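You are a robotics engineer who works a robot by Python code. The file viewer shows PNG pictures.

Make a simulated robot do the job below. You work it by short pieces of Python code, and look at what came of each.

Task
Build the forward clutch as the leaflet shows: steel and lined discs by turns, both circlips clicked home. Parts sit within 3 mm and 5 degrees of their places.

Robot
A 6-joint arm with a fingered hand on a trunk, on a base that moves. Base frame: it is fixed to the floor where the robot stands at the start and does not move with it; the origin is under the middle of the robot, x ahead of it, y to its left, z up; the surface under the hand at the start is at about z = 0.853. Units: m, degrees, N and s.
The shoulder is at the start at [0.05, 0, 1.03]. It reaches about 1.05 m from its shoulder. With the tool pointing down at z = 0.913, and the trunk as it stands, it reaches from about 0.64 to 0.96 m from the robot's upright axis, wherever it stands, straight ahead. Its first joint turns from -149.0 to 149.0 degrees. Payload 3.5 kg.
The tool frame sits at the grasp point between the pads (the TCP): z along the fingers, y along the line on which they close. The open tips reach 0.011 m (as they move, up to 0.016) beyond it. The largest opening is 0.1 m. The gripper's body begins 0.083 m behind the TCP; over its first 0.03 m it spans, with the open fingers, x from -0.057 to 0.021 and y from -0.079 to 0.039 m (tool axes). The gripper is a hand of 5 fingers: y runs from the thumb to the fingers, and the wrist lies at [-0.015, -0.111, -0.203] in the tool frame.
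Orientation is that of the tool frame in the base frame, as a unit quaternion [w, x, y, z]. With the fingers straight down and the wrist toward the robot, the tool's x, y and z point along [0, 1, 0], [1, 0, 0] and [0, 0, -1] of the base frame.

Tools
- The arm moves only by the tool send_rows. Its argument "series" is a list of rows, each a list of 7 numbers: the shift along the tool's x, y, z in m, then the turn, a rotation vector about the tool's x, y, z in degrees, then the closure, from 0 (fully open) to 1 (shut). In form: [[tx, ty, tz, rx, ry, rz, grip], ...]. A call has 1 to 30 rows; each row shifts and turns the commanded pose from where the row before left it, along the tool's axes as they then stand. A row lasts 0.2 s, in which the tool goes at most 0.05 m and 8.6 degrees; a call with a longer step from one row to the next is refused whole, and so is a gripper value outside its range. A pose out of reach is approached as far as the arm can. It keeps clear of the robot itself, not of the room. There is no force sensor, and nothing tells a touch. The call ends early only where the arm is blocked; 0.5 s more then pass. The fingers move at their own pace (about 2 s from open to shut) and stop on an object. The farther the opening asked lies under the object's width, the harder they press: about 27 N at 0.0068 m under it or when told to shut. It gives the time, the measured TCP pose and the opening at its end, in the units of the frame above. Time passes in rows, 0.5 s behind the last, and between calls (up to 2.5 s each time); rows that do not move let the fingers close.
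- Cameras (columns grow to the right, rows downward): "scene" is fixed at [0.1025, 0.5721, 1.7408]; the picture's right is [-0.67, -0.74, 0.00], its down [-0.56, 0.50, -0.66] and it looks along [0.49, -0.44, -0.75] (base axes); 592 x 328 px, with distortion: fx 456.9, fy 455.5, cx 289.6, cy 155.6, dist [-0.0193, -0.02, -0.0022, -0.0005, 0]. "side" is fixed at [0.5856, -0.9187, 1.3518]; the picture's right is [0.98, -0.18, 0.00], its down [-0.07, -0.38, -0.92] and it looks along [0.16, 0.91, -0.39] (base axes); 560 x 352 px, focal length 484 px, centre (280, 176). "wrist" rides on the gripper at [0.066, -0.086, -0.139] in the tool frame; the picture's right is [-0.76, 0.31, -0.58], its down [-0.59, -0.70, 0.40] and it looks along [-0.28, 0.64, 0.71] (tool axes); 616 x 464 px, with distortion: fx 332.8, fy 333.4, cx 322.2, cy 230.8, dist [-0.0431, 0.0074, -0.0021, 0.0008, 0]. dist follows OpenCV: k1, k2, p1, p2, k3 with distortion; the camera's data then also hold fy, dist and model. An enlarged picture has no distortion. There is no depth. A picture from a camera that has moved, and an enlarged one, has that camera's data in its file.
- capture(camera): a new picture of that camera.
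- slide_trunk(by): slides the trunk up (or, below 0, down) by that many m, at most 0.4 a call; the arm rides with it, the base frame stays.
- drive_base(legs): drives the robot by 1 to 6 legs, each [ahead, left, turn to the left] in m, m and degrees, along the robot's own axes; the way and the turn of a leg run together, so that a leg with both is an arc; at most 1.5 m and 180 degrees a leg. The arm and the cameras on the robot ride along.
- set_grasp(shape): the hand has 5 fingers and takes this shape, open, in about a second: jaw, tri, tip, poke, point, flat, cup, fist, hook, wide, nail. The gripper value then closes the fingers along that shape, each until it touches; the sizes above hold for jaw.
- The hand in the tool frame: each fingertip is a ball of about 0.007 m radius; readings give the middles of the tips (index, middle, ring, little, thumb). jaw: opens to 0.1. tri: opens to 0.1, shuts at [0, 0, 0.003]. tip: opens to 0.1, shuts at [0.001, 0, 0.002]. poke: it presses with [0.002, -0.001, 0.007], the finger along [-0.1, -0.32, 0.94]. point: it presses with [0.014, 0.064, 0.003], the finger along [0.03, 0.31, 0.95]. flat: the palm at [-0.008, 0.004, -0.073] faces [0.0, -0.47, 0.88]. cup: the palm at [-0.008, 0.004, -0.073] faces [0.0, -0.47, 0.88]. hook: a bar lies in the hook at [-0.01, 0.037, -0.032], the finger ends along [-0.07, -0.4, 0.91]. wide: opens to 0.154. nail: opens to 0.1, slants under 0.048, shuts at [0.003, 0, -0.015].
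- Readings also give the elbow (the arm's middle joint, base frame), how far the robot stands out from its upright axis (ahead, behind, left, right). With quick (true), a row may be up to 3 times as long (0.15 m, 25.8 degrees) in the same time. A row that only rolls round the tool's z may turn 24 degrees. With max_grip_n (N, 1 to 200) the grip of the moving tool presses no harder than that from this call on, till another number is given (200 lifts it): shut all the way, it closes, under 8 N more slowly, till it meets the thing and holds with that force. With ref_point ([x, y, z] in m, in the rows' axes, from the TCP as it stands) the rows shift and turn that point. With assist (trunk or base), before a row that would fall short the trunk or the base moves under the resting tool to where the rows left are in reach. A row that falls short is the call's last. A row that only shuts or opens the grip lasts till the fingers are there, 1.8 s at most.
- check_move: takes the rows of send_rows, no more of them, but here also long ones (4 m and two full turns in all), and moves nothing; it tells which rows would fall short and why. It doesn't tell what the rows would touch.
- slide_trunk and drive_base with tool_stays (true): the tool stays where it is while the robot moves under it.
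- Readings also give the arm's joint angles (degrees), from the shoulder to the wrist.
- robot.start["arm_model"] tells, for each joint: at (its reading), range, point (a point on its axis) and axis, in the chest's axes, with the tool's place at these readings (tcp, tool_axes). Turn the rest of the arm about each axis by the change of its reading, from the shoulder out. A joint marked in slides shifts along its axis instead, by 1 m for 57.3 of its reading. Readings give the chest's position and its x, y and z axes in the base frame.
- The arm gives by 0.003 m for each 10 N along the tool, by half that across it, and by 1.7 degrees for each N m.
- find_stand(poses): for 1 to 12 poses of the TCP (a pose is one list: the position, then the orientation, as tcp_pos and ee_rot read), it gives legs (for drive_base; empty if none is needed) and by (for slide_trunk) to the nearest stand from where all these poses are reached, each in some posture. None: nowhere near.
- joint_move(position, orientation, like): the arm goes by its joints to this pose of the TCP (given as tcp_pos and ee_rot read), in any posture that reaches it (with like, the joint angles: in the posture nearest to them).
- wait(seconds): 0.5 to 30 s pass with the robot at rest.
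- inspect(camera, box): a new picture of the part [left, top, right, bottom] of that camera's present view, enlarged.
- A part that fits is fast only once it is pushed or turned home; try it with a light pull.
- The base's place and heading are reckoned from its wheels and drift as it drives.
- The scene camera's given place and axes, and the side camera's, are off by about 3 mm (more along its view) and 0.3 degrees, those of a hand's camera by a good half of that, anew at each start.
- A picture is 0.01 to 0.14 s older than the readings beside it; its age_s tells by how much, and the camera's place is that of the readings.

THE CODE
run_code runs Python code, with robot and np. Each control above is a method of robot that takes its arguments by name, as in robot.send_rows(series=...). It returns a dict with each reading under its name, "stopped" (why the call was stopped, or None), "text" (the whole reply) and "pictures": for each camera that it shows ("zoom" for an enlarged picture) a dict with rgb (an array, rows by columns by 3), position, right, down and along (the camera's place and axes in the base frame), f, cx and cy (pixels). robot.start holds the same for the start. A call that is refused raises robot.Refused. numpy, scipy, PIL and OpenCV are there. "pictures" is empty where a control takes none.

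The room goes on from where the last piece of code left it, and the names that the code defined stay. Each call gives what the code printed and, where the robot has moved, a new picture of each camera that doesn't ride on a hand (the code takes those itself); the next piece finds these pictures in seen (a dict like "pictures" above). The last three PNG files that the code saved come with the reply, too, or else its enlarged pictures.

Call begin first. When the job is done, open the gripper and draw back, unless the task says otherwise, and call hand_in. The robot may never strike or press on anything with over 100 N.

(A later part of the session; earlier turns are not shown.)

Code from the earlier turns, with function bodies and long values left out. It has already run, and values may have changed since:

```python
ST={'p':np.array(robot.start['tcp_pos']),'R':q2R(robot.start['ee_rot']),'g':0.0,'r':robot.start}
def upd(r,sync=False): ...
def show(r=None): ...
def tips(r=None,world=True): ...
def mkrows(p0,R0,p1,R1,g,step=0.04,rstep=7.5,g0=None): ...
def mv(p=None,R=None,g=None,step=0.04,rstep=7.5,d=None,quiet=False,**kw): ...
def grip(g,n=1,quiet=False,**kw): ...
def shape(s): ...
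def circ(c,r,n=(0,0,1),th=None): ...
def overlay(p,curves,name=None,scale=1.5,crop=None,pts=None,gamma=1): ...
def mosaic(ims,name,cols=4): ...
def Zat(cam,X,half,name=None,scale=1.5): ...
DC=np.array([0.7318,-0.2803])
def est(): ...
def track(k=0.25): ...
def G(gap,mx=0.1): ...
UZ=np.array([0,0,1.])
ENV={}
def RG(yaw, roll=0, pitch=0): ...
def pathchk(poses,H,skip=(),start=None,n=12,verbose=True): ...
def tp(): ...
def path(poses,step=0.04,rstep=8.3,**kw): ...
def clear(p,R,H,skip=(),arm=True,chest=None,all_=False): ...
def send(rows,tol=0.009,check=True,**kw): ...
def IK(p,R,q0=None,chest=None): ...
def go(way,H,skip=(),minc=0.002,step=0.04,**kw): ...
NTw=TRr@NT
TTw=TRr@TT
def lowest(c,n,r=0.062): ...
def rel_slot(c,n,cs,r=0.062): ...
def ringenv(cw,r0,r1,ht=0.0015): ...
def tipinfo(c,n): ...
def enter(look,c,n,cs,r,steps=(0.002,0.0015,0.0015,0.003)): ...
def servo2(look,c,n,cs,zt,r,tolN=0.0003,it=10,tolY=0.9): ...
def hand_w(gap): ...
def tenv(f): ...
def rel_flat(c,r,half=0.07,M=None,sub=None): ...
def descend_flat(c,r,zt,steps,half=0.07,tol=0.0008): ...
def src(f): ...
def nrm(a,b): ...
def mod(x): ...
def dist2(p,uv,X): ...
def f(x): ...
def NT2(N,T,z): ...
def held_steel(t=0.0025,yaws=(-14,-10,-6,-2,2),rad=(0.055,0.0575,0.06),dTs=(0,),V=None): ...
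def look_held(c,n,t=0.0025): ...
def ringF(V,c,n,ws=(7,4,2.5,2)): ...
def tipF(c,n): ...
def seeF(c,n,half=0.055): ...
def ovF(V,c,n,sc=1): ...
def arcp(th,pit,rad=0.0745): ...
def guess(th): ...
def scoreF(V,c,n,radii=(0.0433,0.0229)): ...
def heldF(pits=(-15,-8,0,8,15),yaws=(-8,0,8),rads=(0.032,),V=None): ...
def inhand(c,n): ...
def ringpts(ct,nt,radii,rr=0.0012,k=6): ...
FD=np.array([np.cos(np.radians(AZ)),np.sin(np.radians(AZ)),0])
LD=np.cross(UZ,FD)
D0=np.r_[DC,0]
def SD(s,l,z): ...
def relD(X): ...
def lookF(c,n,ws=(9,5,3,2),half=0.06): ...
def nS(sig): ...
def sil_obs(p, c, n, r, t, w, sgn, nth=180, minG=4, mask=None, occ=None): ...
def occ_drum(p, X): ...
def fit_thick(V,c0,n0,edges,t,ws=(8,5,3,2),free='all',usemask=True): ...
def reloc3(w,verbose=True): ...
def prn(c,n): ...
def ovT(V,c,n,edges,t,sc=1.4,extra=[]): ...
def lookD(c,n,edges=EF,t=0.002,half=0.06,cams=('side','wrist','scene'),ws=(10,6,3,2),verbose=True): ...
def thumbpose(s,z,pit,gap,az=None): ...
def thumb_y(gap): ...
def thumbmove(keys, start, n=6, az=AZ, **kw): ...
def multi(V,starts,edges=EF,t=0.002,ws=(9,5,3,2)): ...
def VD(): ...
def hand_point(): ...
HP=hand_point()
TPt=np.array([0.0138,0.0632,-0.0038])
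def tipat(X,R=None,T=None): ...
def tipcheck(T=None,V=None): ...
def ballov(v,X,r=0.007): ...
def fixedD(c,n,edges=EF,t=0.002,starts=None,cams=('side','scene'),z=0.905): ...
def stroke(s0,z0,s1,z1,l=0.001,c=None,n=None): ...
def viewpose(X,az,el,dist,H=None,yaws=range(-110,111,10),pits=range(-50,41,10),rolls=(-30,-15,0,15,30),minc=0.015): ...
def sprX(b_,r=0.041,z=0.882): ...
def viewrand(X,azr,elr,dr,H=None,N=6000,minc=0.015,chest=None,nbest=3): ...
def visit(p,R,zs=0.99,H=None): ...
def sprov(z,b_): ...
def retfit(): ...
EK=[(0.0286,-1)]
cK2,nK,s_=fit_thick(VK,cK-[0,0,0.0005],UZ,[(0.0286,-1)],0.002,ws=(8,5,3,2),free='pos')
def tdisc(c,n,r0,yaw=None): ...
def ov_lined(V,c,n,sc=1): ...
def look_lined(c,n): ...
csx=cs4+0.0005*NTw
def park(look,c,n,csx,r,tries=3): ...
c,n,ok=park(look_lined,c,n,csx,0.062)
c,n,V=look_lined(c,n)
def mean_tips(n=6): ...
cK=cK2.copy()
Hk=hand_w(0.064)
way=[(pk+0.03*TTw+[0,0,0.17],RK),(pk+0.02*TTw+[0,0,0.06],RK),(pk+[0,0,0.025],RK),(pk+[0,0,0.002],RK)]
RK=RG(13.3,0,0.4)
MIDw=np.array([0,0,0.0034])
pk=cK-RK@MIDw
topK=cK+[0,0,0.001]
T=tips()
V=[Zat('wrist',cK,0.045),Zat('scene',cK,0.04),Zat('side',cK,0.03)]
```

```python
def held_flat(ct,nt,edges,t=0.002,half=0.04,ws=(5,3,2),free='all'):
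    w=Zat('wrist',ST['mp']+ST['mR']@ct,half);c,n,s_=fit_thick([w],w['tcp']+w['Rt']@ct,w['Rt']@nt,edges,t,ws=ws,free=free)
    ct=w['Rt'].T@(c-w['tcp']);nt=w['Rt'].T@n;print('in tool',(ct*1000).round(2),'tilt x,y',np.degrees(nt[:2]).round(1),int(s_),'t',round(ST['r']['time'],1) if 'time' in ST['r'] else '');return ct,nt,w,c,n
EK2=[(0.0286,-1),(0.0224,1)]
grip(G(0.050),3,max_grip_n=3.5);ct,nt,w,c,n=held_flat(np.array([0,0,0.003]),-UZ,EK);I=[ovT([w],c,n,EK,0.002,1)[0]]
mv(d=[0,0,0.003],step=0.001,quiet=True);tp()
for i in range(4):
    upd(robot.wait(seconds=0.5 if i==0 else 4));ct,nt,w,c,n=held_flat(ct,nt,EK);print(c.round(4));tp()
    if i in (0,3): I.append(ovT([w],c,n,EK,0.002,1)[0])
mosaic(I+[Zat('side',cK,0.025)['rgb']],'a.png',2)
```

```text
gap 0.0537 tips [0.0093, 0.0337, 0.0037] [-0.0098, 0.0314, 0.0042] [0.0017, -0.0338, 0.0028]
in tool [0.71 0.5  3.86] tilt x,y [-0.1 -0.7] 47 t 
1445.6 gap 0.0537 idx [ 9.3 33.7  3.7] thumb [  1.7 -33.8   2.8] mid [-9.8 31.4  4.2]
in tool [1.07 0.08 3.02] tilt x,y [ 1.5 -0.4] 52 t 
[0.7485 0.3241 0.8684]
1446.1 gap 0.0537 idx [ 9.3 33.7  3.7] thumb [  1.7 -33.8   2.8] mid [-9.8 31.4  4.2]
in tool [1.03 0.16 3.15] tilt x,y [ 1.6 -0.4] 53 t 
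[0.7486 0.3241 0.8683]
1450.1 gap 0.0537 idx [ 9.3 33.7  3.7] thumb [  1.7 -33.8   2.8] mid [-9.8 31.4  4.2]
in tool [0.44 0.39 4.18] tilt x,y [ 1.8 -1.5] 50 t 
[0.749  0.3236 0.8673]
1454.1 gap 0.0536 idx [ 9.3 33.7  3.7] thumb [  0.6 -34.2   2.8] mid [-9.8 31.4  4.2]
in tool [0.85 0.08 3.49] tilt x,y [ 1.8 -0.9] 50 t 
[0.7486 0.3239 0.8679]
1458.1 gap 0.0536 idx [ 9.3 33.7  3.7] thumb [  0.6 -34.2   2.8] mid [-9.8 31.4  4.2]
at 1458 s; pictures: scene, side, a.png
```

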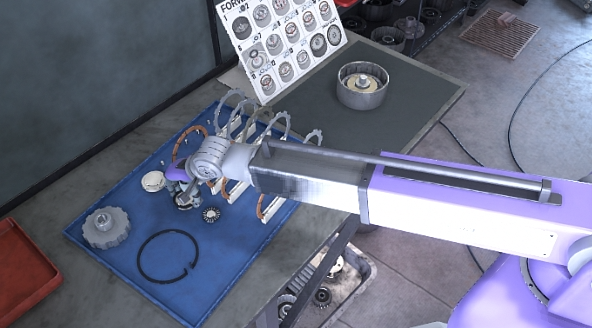

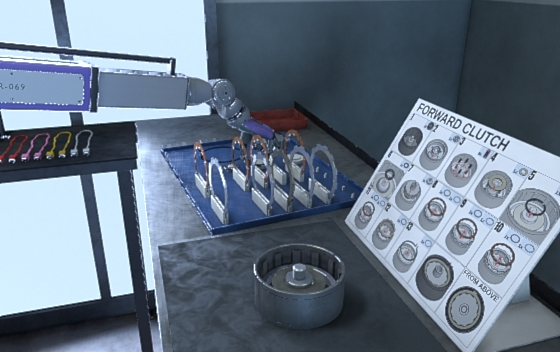

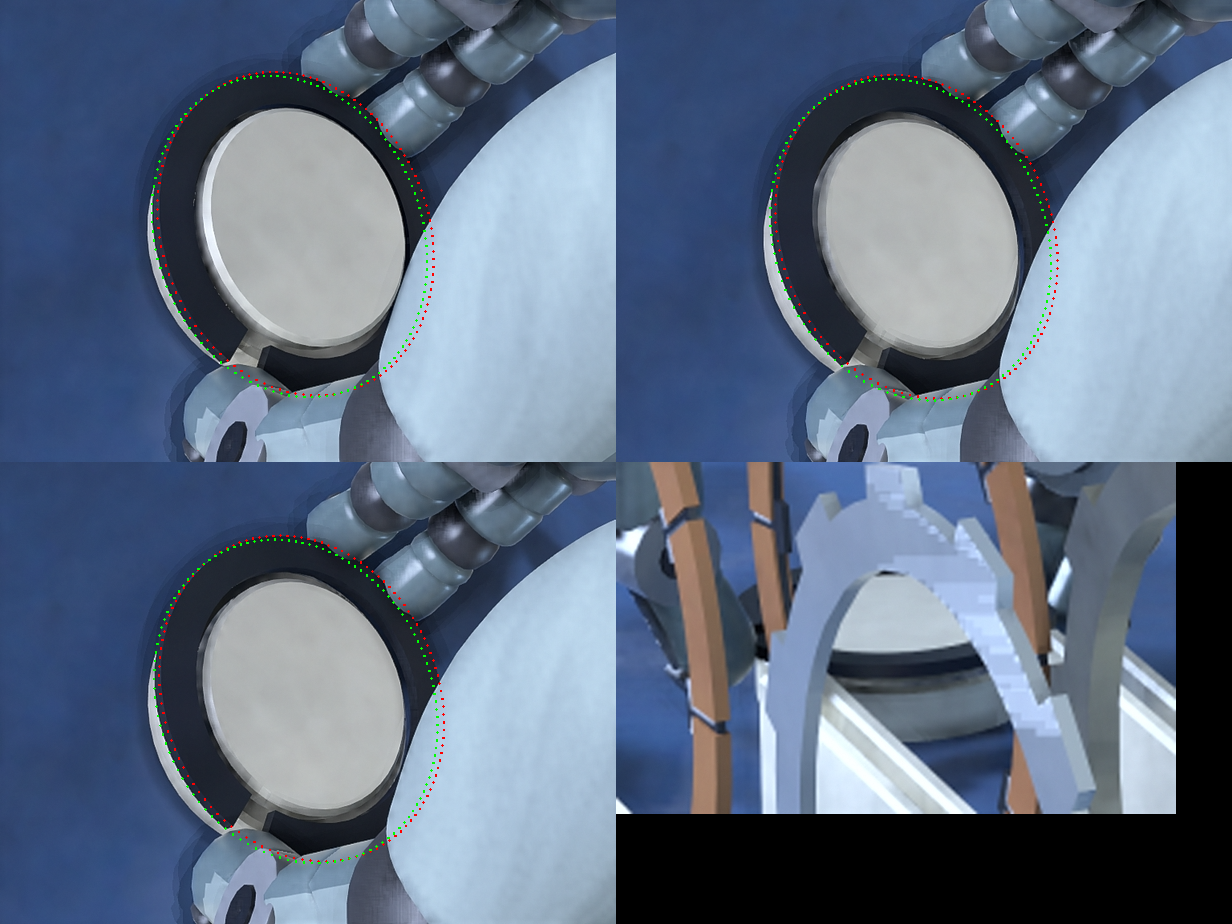

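```python
mv(d=[0,0,0.005],step=0.002,quiet=True)
rows=[];g_=ST['g']
for k in range(2):
    for d_ in ([0.006,0,-0.008],[-0.006,0,0.008],[0,0.008,-0.004],[0,-0.008,0.004]): rows.append(d_+[0,0,0,g_])
rows+=[[0,0,-0.02,0,0,0,g_],[0,0,0.02,0,0,0,g_]]*2
send(rows);tp();upd(robot.wait(seconds=0.5))
ct,nt,w,c,n=held_flat(ct,nt,EK2);print(c.round(4))
mosaic([ovT([w],c,n,EK2,0.002,1.3)[0],Zat('side',c,0.025)['rgb']],'a.png',2)
```

```text
1462.1 gap 0.0536 idx [ 9.3 33.7  3.7] thumb [  0.6 -34.2   2.8] mid [-9.8 31.4  4.2]
in tool [ 1.39 -0.08  2.45] tilt x,y [0.9 0.9] 134 t 
[0.746  0.3225 0.8738]
at 1463 s; pictures: scene, side, a.png
```

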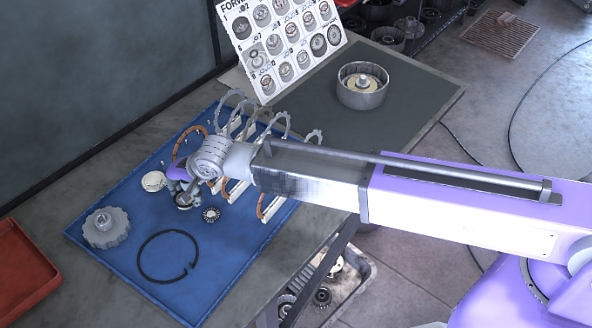

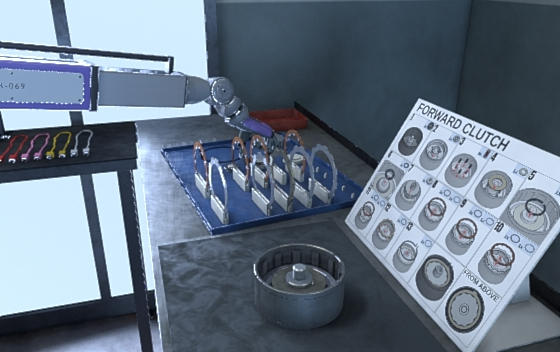

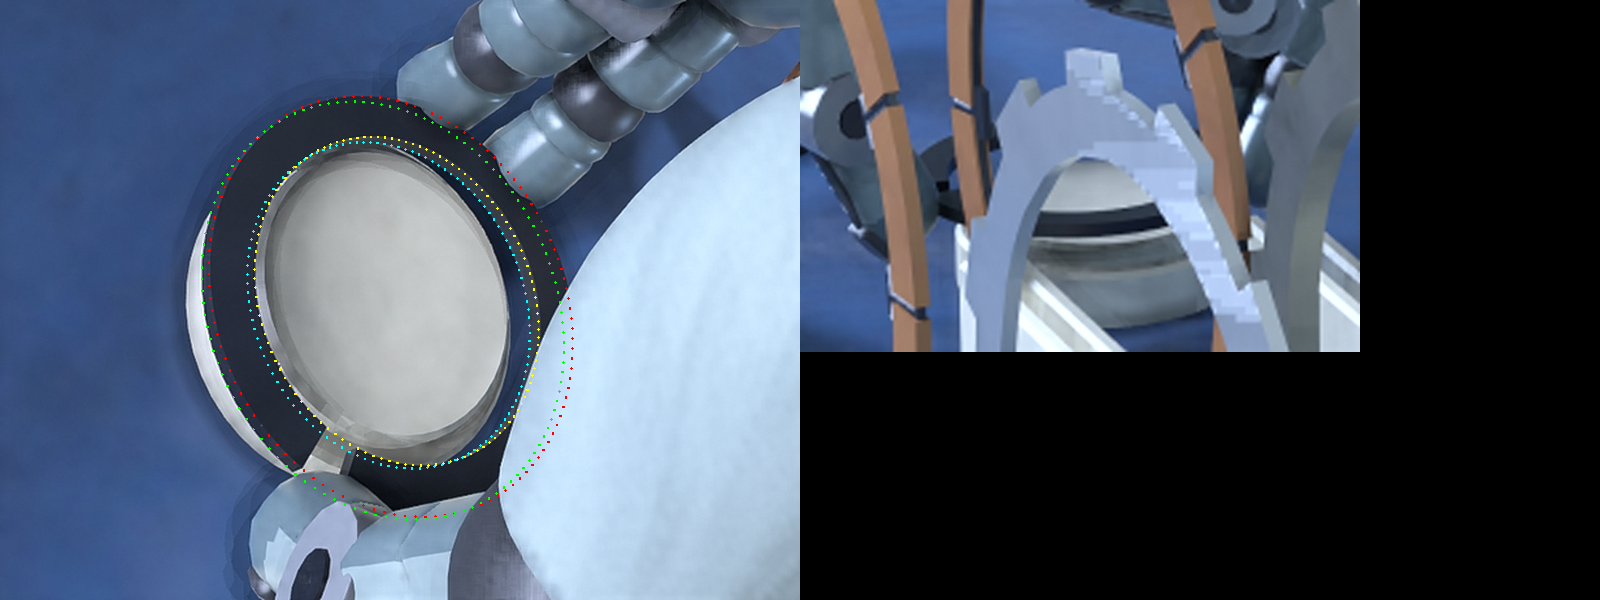

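```python
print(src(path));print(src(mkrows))
RK2=RG(-23,0,0.4);ctK=np.array([0.001,0,0.003])
Hk=np.vstack([hand_w(0.054),ringpts(ctK,-UZ,(0.027,),0.0016)])
p_=ST['p'];way=[(p_+0.004*TTw+[0,0,0.03],RK),(p_+0.012*TTw+[0,0,0.11],RK),(p_+[0,-0.015,0.16],RK),(np.array([0.745,0.2,1.04]),RG(8,0,0.4)),(np.array([0.735,-0.15,1.025]),RG(-17,0,0.4)),(np.r_[DC+[0,0.03],0.99],RK2),(np.r_[DC,0.955],RK2),(np.r_[DC,0.929]-RK2@ctK,RK2)]
c_,ok=pathchk(way,Hk,skip=('clip',))
if ok and c_>0.004:
    path(way,step=0.035);track();show();tp()
    ct,nt,w,c,n=held_flat(ct,nt,EK2,half=0.045);print(relD(c))
    mosaic([ovT([w],c,n,EK2,0.002,1.3)[0],Zat('side',np.r_[DC,0.915],0.04)['rgb']],'a.png',2)
```

```text
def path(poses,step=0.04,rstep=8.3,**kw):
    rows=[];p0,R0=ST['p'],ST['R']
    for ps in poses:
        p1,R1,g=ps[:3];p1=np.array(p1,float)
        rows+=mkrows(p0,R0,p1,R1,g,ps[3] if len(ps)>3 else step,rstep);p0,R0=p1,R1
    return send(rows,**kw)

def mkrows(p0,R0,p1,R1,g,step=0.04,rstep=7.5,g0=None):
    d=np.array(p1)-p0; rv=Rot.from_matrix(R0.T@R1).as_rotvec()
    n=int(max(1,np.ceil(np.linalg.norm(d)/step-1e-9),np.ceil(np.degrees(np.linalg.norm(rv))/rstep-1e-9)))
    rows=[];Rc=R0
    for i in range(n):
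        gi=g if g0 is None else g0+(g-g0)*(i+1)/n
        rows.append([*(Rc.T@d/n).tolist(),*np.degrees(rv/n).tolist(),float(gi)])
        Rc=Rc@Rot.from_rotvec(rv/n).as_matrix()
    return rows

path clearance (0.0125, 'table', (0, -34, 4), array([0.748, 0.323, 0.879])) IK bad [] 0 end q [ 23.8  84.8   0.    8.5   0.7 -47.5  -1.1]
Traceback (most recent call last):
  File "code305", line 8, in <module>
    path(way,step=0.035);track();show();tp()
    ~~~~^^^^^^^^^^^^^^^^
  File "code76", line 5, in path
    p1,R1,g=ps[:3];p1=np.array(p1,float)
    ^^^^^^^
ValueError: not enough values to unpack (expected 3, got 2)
at 1463 s; pictures: none, as the robot has not moved
```

```python
def pathg(way,step=0.035,**kw): return path([(w_[0],w_[1],ST['g'])+tuple(w_[2:]) for w_ in way],step=step,**kw)
way[0]=way[0]+(0.015,);way[-2]=way[-2]+(0.02,);way[-1]=way[-1]+(0.013,)
pathg(way);track();show();tp()
ct,nt,w,c,n=held_flat(ct,nt,EK2,half=0.045);print(relD(c))
mosaic([ovT([w],c,n,EK2,0.002,1.3)[0],Zat('side',np.r_[DC,0.915],0.04)['rgb']],'a.png',2)
```

```text
t 1470.6 tcp [ 0.7341 -0.28    0.9331] err mm [2.  0.9 0.8] rot err [-0.2 -0.  -0. ] gap 0.0536 J [23.5, 84.9, 0.0, 8.4, 0.2, -47.3, -0.9] stopped None
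1470.6 gap 0.0536 idx [ 9.3 33.7  3.7] thumb [  0.7 -33.4   3.3] mid [-9.8 31.4  4.2]
in tool [1.48 0.11 2.59] tilt x,y [0.9 0.9] 138 t 
[  1.8   2.4 929.8]
at 1471 s; pictures: scene, side, a.png
```

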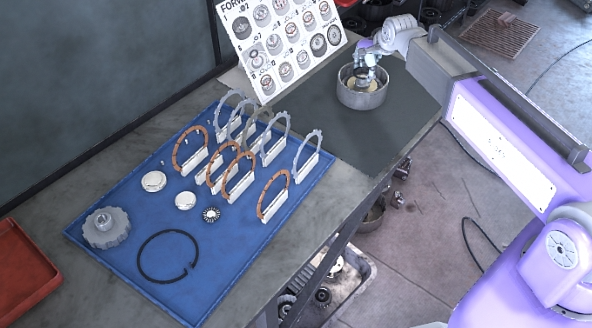

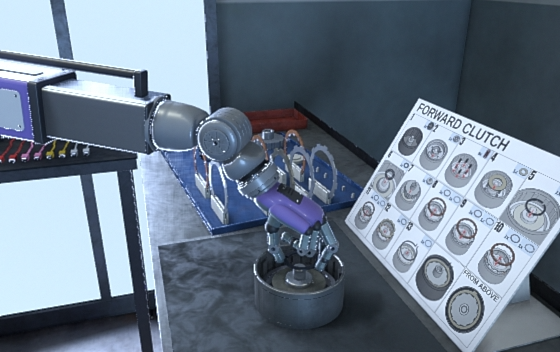

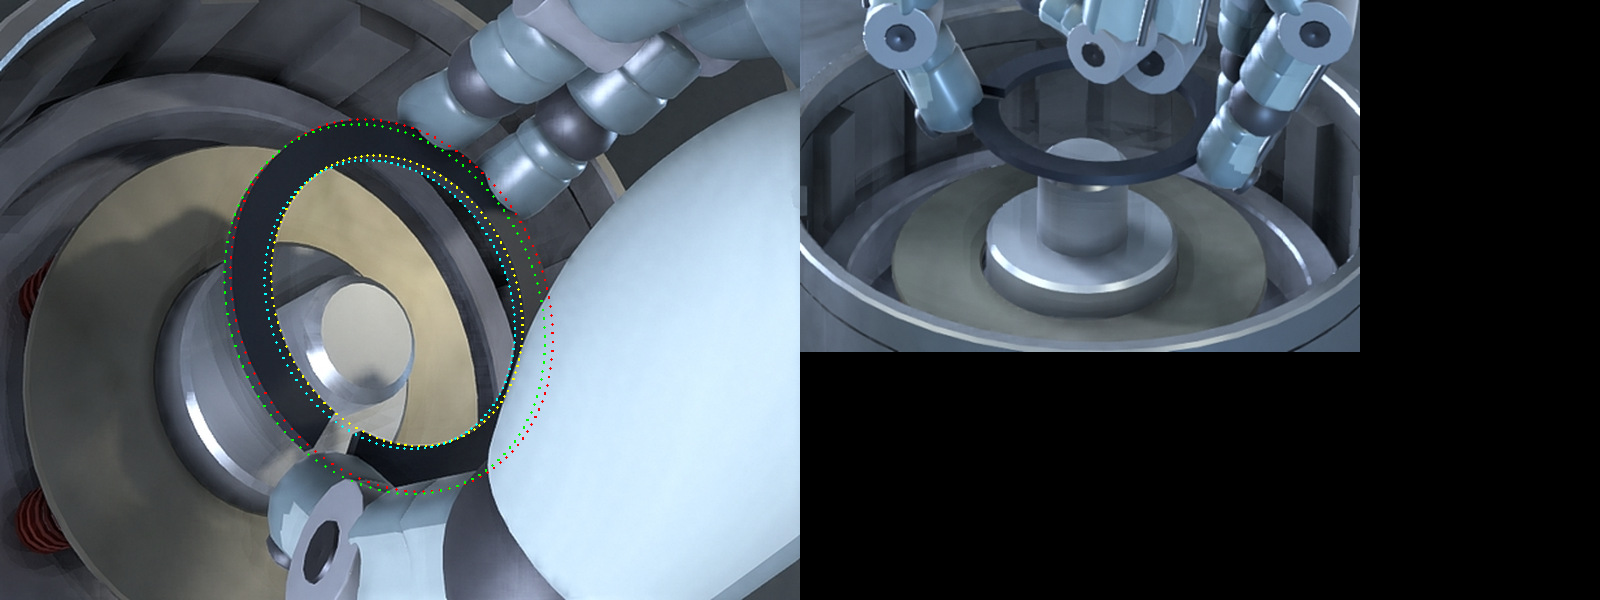

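```python
def occ_post(p,X):
    o=p['position'];d=o-X;d/=np.linalg.norm(d,axis=1,keepdims=True);hid=np.zeros(len(X),bool)
    for t in np.linspace(0.002,0.06,30):
        Y=X+d*t;r=np.linalg.norm(Y[:,:2]-DC,axis=1);hid|=((r<0.0112)&(Y[:,2]<0.9205))|((r<0.0215)&(Y[:,2]<0.899))
    return hid
_occ_drum=occ_drum
def occ_drum(p,X): return _occ_drum(p,X)|occ_post(p,X)
def lookK(c,n,edges=EK2,t=0.0022,half=0.04,wr=True,free='all',ws=(7,4,2.5,2)):
    V=[Zat('side',np.r_[DC,0.9],half*0.8),Zat('scene',np.r_[DC,0.9],half)]
    b=[fit_thick(V,c+d_,n,edges,t,ws=ws,free=free) for d_ in (0*UZ,0.001*UZ,-0.001*UZ)];c,n,s_=max(b,key=lambda x:x[2]);print(int(s_),end=' ');prn(c,n);return c,n,V
mv(d=np.r_[(DC-c[:2])*0.7,0.9035-c[2]],step=0.006,quiet=True);c=np.r_[DC,0.9035];n=UZ.copy()
for i in range(4):
    c,n,V=lookK(c,n);e=np.r_[DC,0.9025]-c
    if np.linalg.norm(e[:2])<0.0004 and abs(e[2])<0.0008: break
    mv(d=e*0.65,step=0.002,quiet=True);c=c+e*0.65
ct,nt,w,c2,n2=held_flat(ct,nt,EK2,half=0.04)
mosaic(ovT(V,c,n,EK2,0.0022,1.5,[circ([*DC,0.8978],0.022)])+[overlay(w,[],scale=1.3,gamma=0.8)],'a.png',2)
```

```text
193 ring s,l,z [  1.   -0.5 902.4] slope -0.1 side tilt 2.4
197 ring s,l,z [  0.1  -1.1 903.1] slope -0.1 side tilt 2.4
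188 ring s,l,z [  0.3  -0.5 903.1] slope 0.2 side tilt 2.3
195 ring s,l,z [  0.7   0.1 903.4] slope 0.7 side tilt 0.9
in tool [1.53 0.09 2.27] tilt x,y [-0.   1.3] 101 t
at 1474 s; pictures: scene, side, a.png
```

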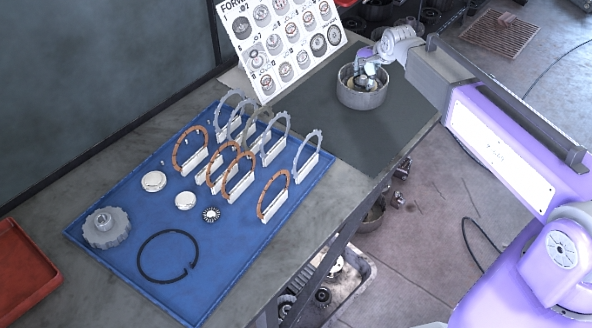

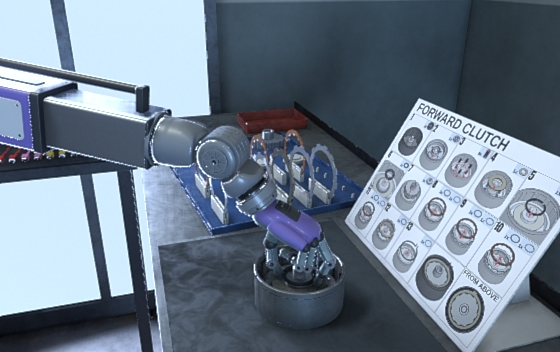

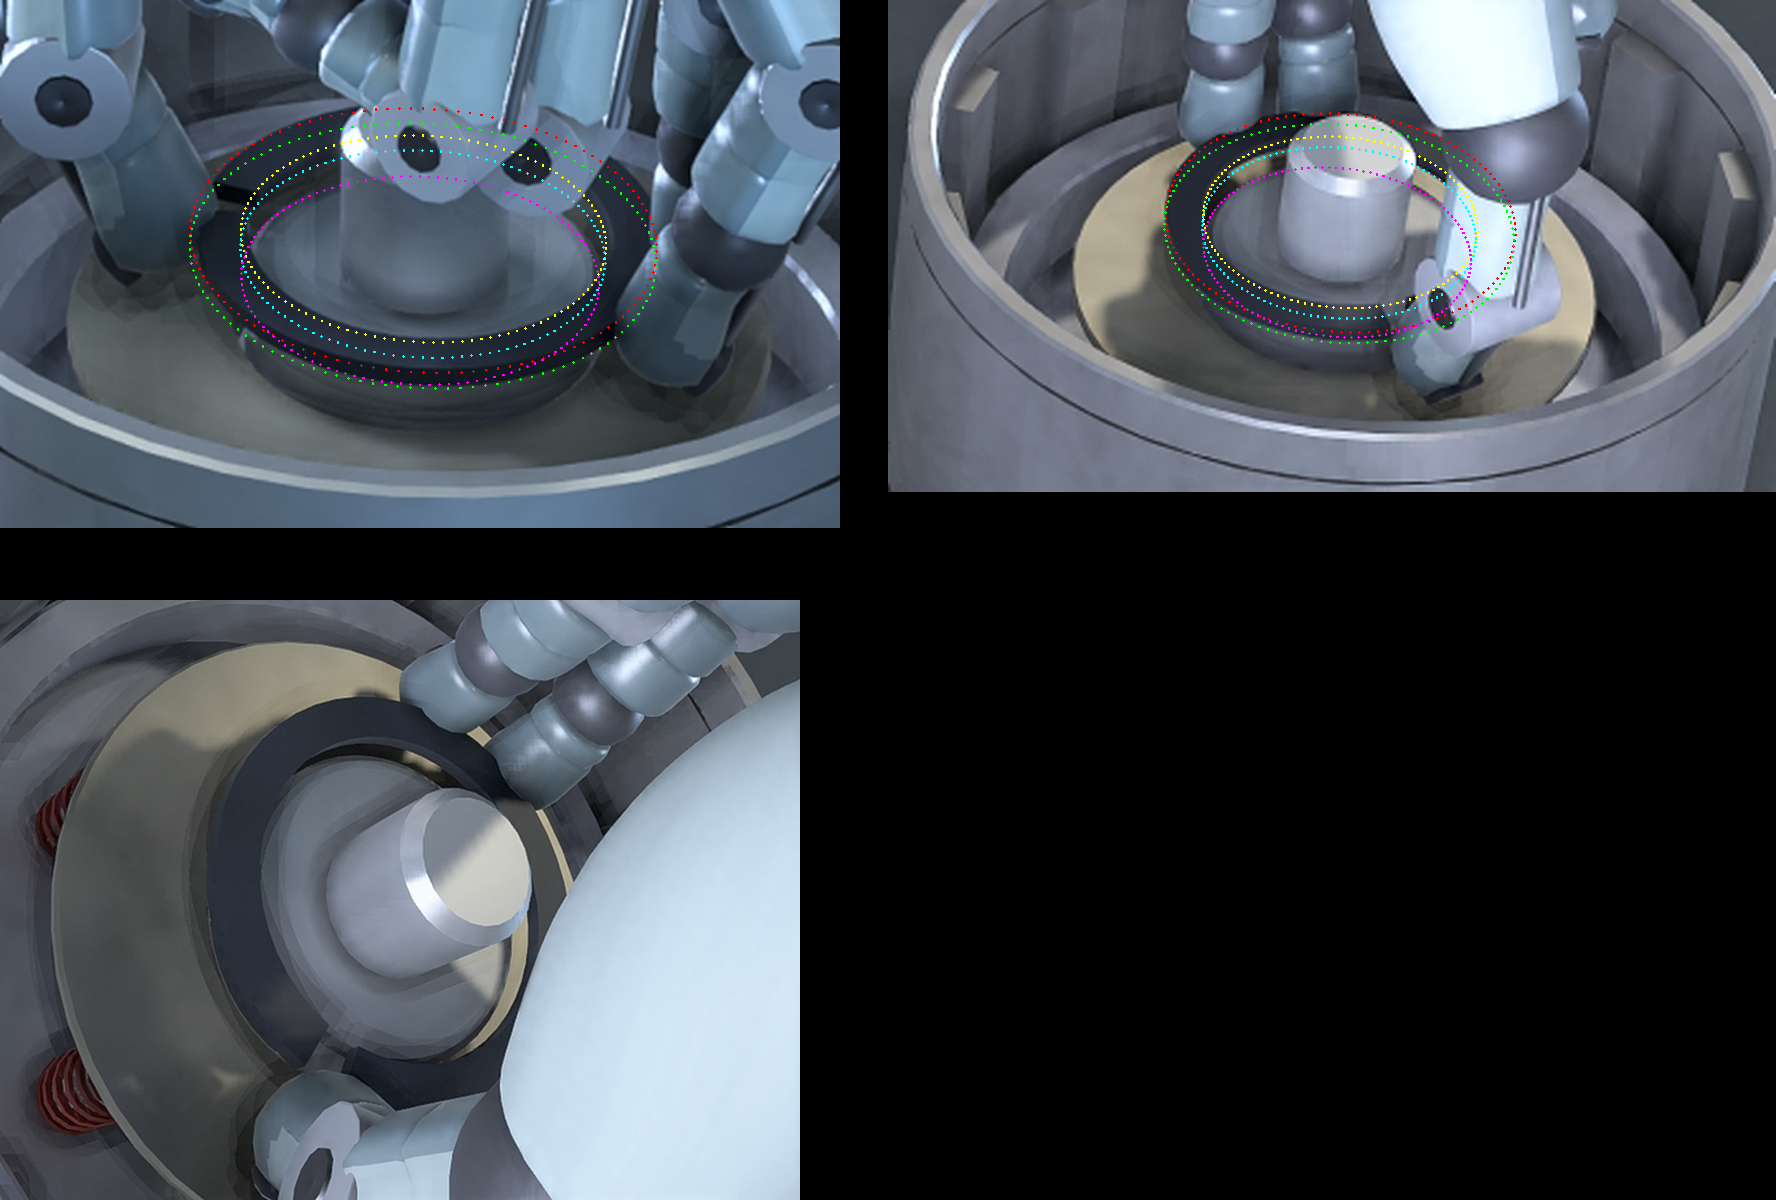

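```python
for i in range(6):
    c,n,V=lookK(c,n);e=np.r_[DC,0.9008]-c
    if np.linalg.norm(e[:2])<0.00035 and abs(e[2])<0.0006: break
    mv(d=e*0.6,step=0.001,quiet=True);c=c+e*0.6
print(relD(tips()[[0,1,4]]))
grip(G(0.066),2,max_grip_n=200);mv(d=[0,0,0.03],step=0.006,quiet=True);robot.wait(seconds=0.5)
V=[Zat('side',np.r_[DC,0.9],0.032),Zat('scene',np.r_[DC,0.9],0.04)]
c,n=multi(V,[(np.r_[DC,z_],UZ) for z_ in (0.893,0.896,0.900)],EK2,0.0022)
mosaic(ovT(V,c,n,EK2,0.0022,1.5)+[overlay(Zat('wrist',np.r_[DC,0.9],0.04),[],scale=1.3,gamma=0.8)],'a.png',2)
```

```text
198 ring s,l,z [  0.3   0.4 903.5] slope 0.5 side tilt 0.7
189 ring s,l,z [ -0.9   0.3 901.4] slope 0.7 side tilt 0.8
164 ring s,l,z [ -1.   -0.5 901.3] slope 1.5 side tilt 1.9
159 ring s,l,z [ -0.7  -0.7 900.9] slope 1.8 side tilt 2.1
140 ring s,l,z [ -0.3  -0.4 900.6] slope 2.5 side tilt 2.3
131 ring s,l,z [ -0.2  -0.3 900.5] slope 2.4 side tilt 2.6
[[ 33.9   8.8 900. ]
 [ 33.2  -9.5 899.7]
 [-32.6  -1.  900.6]]
gap 0.0688 tips [0.0094, 0.0407, 0.0042] [-0.0077, 0.0402, 0.0038] [-0.0002, -0.0417, 0.0032]
[102, 85, 84] ring s,l,z [  0.4  -1.1 896.6] slope 2.4 side tilt 1.2
at 1481 s; pictures: scene, side, a.png
```

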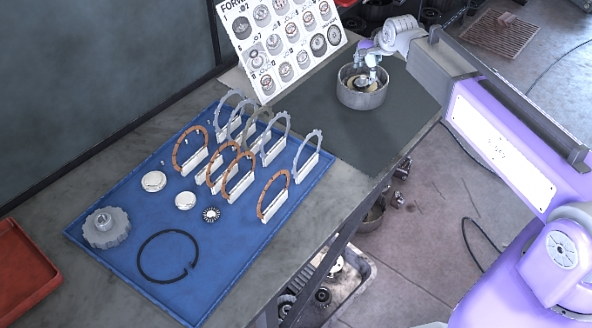

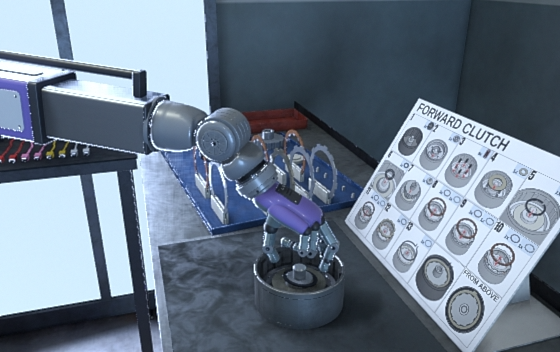

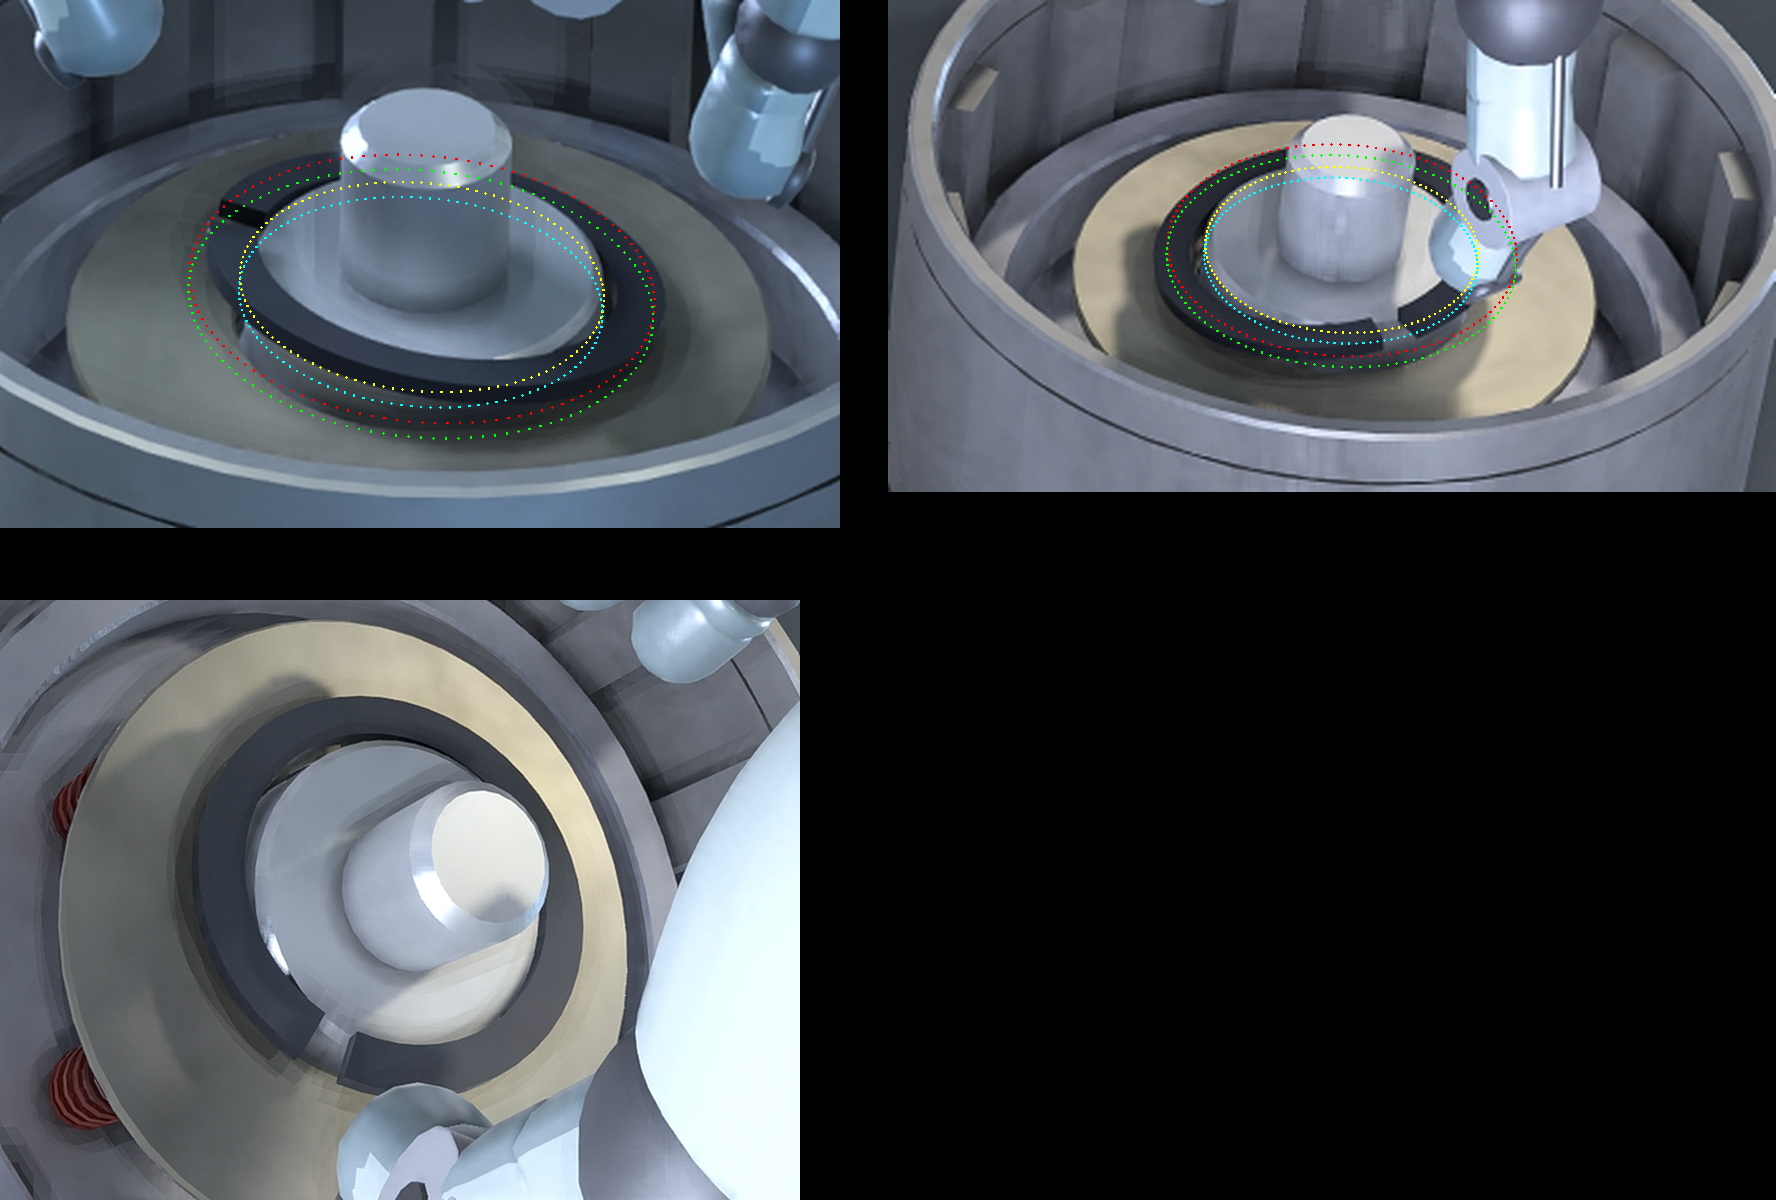

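```python
V=[Zat('side',np.r_[DC,0.9],0.032),Zat('scene',np.r_[DC,0.9],0.04)]
c,n=multi(V,[(SD(s_,l_,z_),nS(sg)+tl*LD) for s_,l_ in ((0.0015,0),(0.002,0.001)) for z_,sg in ((0.8975,8),(0.8985,6),(0.897,10)) for tl in (0,0.06)],EK2,0.0022)
for nm,v in (('far',FD),('near',-FD),('left',LD),('right',-LD)):
    u=v-n*(v@n);u/=np.linalg.norm(u);print(nm,relD(c+0.0286*u),relD(c+0.0224*u))
mosaic(ovT(V,c,n,EK2,0.0022,1.6),'a.png',2)
```

```text
[227, 225, 225, 118] ring s,l,z [  1.5   1.5 897.9] slope 6.5 side tilt 7.4
far [ 29.9   1.1 894.7] [ 23.8   1.2 895.4]
near [-26.9   2.  901.1] [-20.7   1.9 900.4]
left [  1.1  29.9 894.2] [  1.2  23.8 895. ]
right [  1.9 -26.8 901.5] [  1.9 -20.7 900.7]
at 1481 s; pictures: a.png
```

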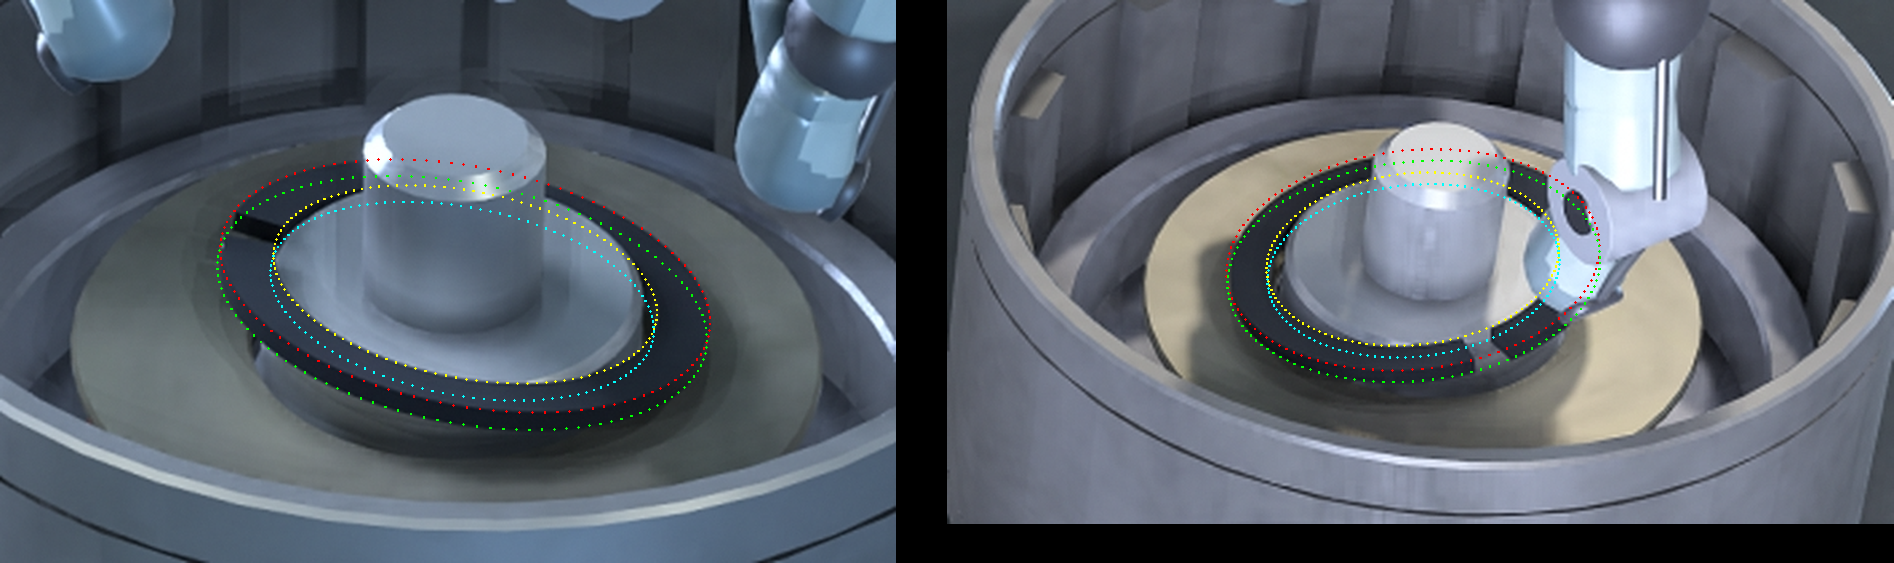

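```python
cKl,nKl=c.copy(),n.copy();azl=np.degrees(np.arctan2(n[1],n[0]));print(azl)
def pol(az,r,z): return np.r_[DC+r*np.array([np.cos(np.radians(az)),np.sin(np.radians(az))]),z]
def unpol(X): X=np.array(X);return np.round([np.degrees(np.arctan2(X[1]-DC[1],X[0]-DC[0])),np.hypot(*(X[:2]-DC))*1000,X[2]*1000],1)
mv(d=[0,0,0.06],quiet=True);shape('point');grip(1,1,max_grip_n=200,quiet=True)
for yw in (-45,-25,-10,0):
    R=RG(azl+yw,0,-24);print(yw,[(IK(X-R@TPt,R)[1],clear(X-R@TPt,R,HP[HP[:,2]<-0.012],skip=('retainer',))[:2]) for X in (pol(azl,0.041,0.899),pol(azl,0.032,0.899))])
Rq=RG(azl-45,0,-24)
go([tipat(pol(azl,0.041,0.97)),tipat(pol(azl,0.041,0.93))],HP,step=0.02);track()
mv(*tipat(pol(azl,0.042,0.905)),step=0.005,quiet=True);print(unpol(tips()[0]),unpol(est()['tcp']+ST['eR']@TPt))
V=[Zat('side',np.r_[DC,0.9],0.04),Zat('scene',np.r_[DC,0.9],0.04),Zat('wrist',np.r_[DC,0.9],0.05)];X=ST['ep']+ST['eR']@TPt
mosaic([overlay(v,[ballov(v,X)],scale=1.4,gamma=0.8) for v in V],'a.png',2)
```

```text
25.194228228548443
-45 [(True, (0.0134, 'post2')), (True, (0.0101, 'post'))]
-25 [(True, (0.0104, 'post2')), (True, (0.0064, 'post2'))]
-10 [(True, (0.0069, 'post2')), (True, (0.0039, 'post2'))]
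0 [(True, (0.0061, 'post2')), (True, (0.0035, 'post2'))]
path clearance (0.0217, 'wall', (14, 63, -4), array([ 0.708, -0.256,  0.952])) IK bad [] 0 end q [ 22.5  89.3   0.   11.9   0.6 -76.3  -2.8]
[ 28.1  44.  904.1] [ 26.3  43.4 904.2]
at 1488 s; pictures: scene, side, a.png
```

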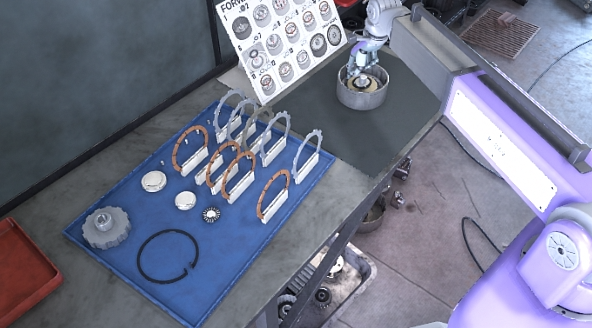

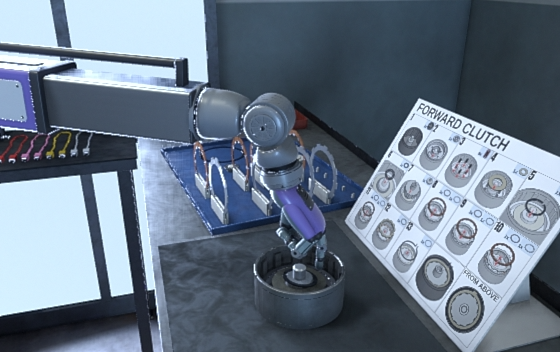

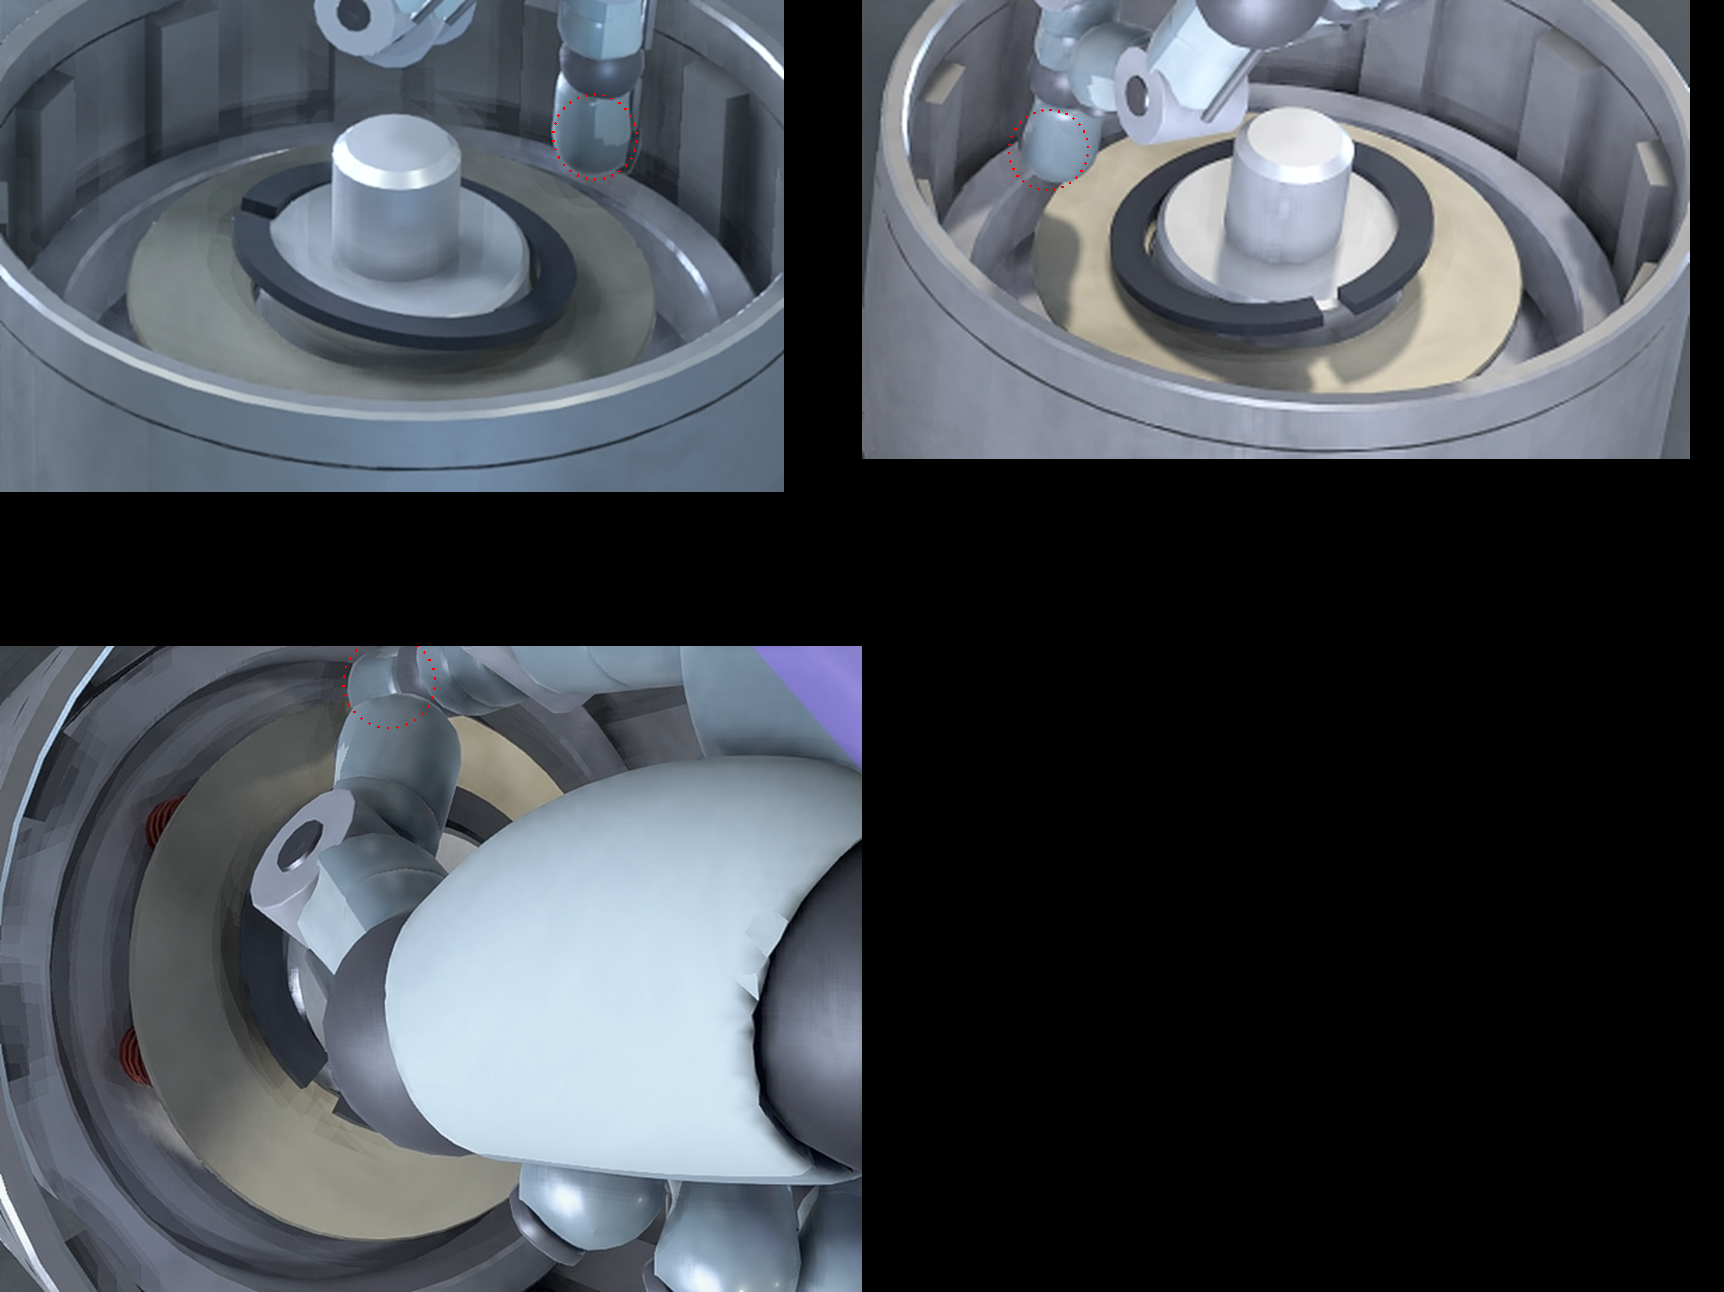

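```python
def tipest(T=None): est();return ST['ep']+ST['eR']@(TPt if T is None else T)
def tipgo(X,n=2,gain=0.7,step=0.002,T=None):
    for i in range(n):
        e=np.array(X)-tipest(T)
        if np.linalg.norm(e)<0.0005: break
        mv(d=e*(1 if i==0 and np.linalg.norm(e)>0.003 else gain),step=step,quiet=True)
    return tipest(T)
def lookK2(c,n,edges=EK2,t=0.0022,more=()):
    V=[Zat('side',np.r_[DC,0.9],0.032),Zat('scene',np.r_[DC,0.9],0.04)]
    c,n=multi(V,[(c,n)]+list(more),edges,t,ws=(7,4,2.5,2));return c,n,V
print(unpol(tipgo(pol(azl,0.0385,0.8988),3)))
c,n=cKl,nKl;ur=pol(azl,1,0)-D0
for i in range(7):
    mv(d=-0.0013*ur,step=0.0007,quiet=True);print(unpol(tipest()),end=' ')
    c,n,V=lookK2(c,n,more=[(np.r_[DC,0.893],UZ),(np.r_[DC,0.8965],(n+UZ)/np.linalg.norm(n+UZ))])
    if c[2]<0.8965 or (c-D0)@ur<0.0002: break
mosaic(ovT(V,c,n,EK2,0.0022,1.6),'a.png',2)
```

```text
[ 24.1  39.3 899.1]
[ 24.7  38.8 898.4] [218, 101, 84] ring s,l,z [  1.5   1.5 897.9] slope 6.4 side tilt 7.4
[ 24.5  37.  898.1] [201, 96, 65] ring s,l,z [  1.5   1.5 897.9] slope 6.4 side tilt 7.4
[ 24.4  35.2 899. ] [200, 95, 64] ring s,l,z [  1.5   1.4 897.9] slope 6.4 side tilt 7.4
[ 24.6  33.9 899.2] [198, 94, 66] ring s,l,z [  1.5   1.4 897.9] slope 6.4 side tilt 7.4
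[ 25.4  33.2 899.4] [198, 174, 72] ring s,l,z [  0.7   0.4 896.5] slope 4.1 side tilt 5.8
[ 25.4  31.9 899.3] [218, 136, 91] ring s,l,z [ -0.1  -0.6 893. ] slope -0.2 side tilt 0.4
at 1494 s; pictures: scene, side, a.png
```

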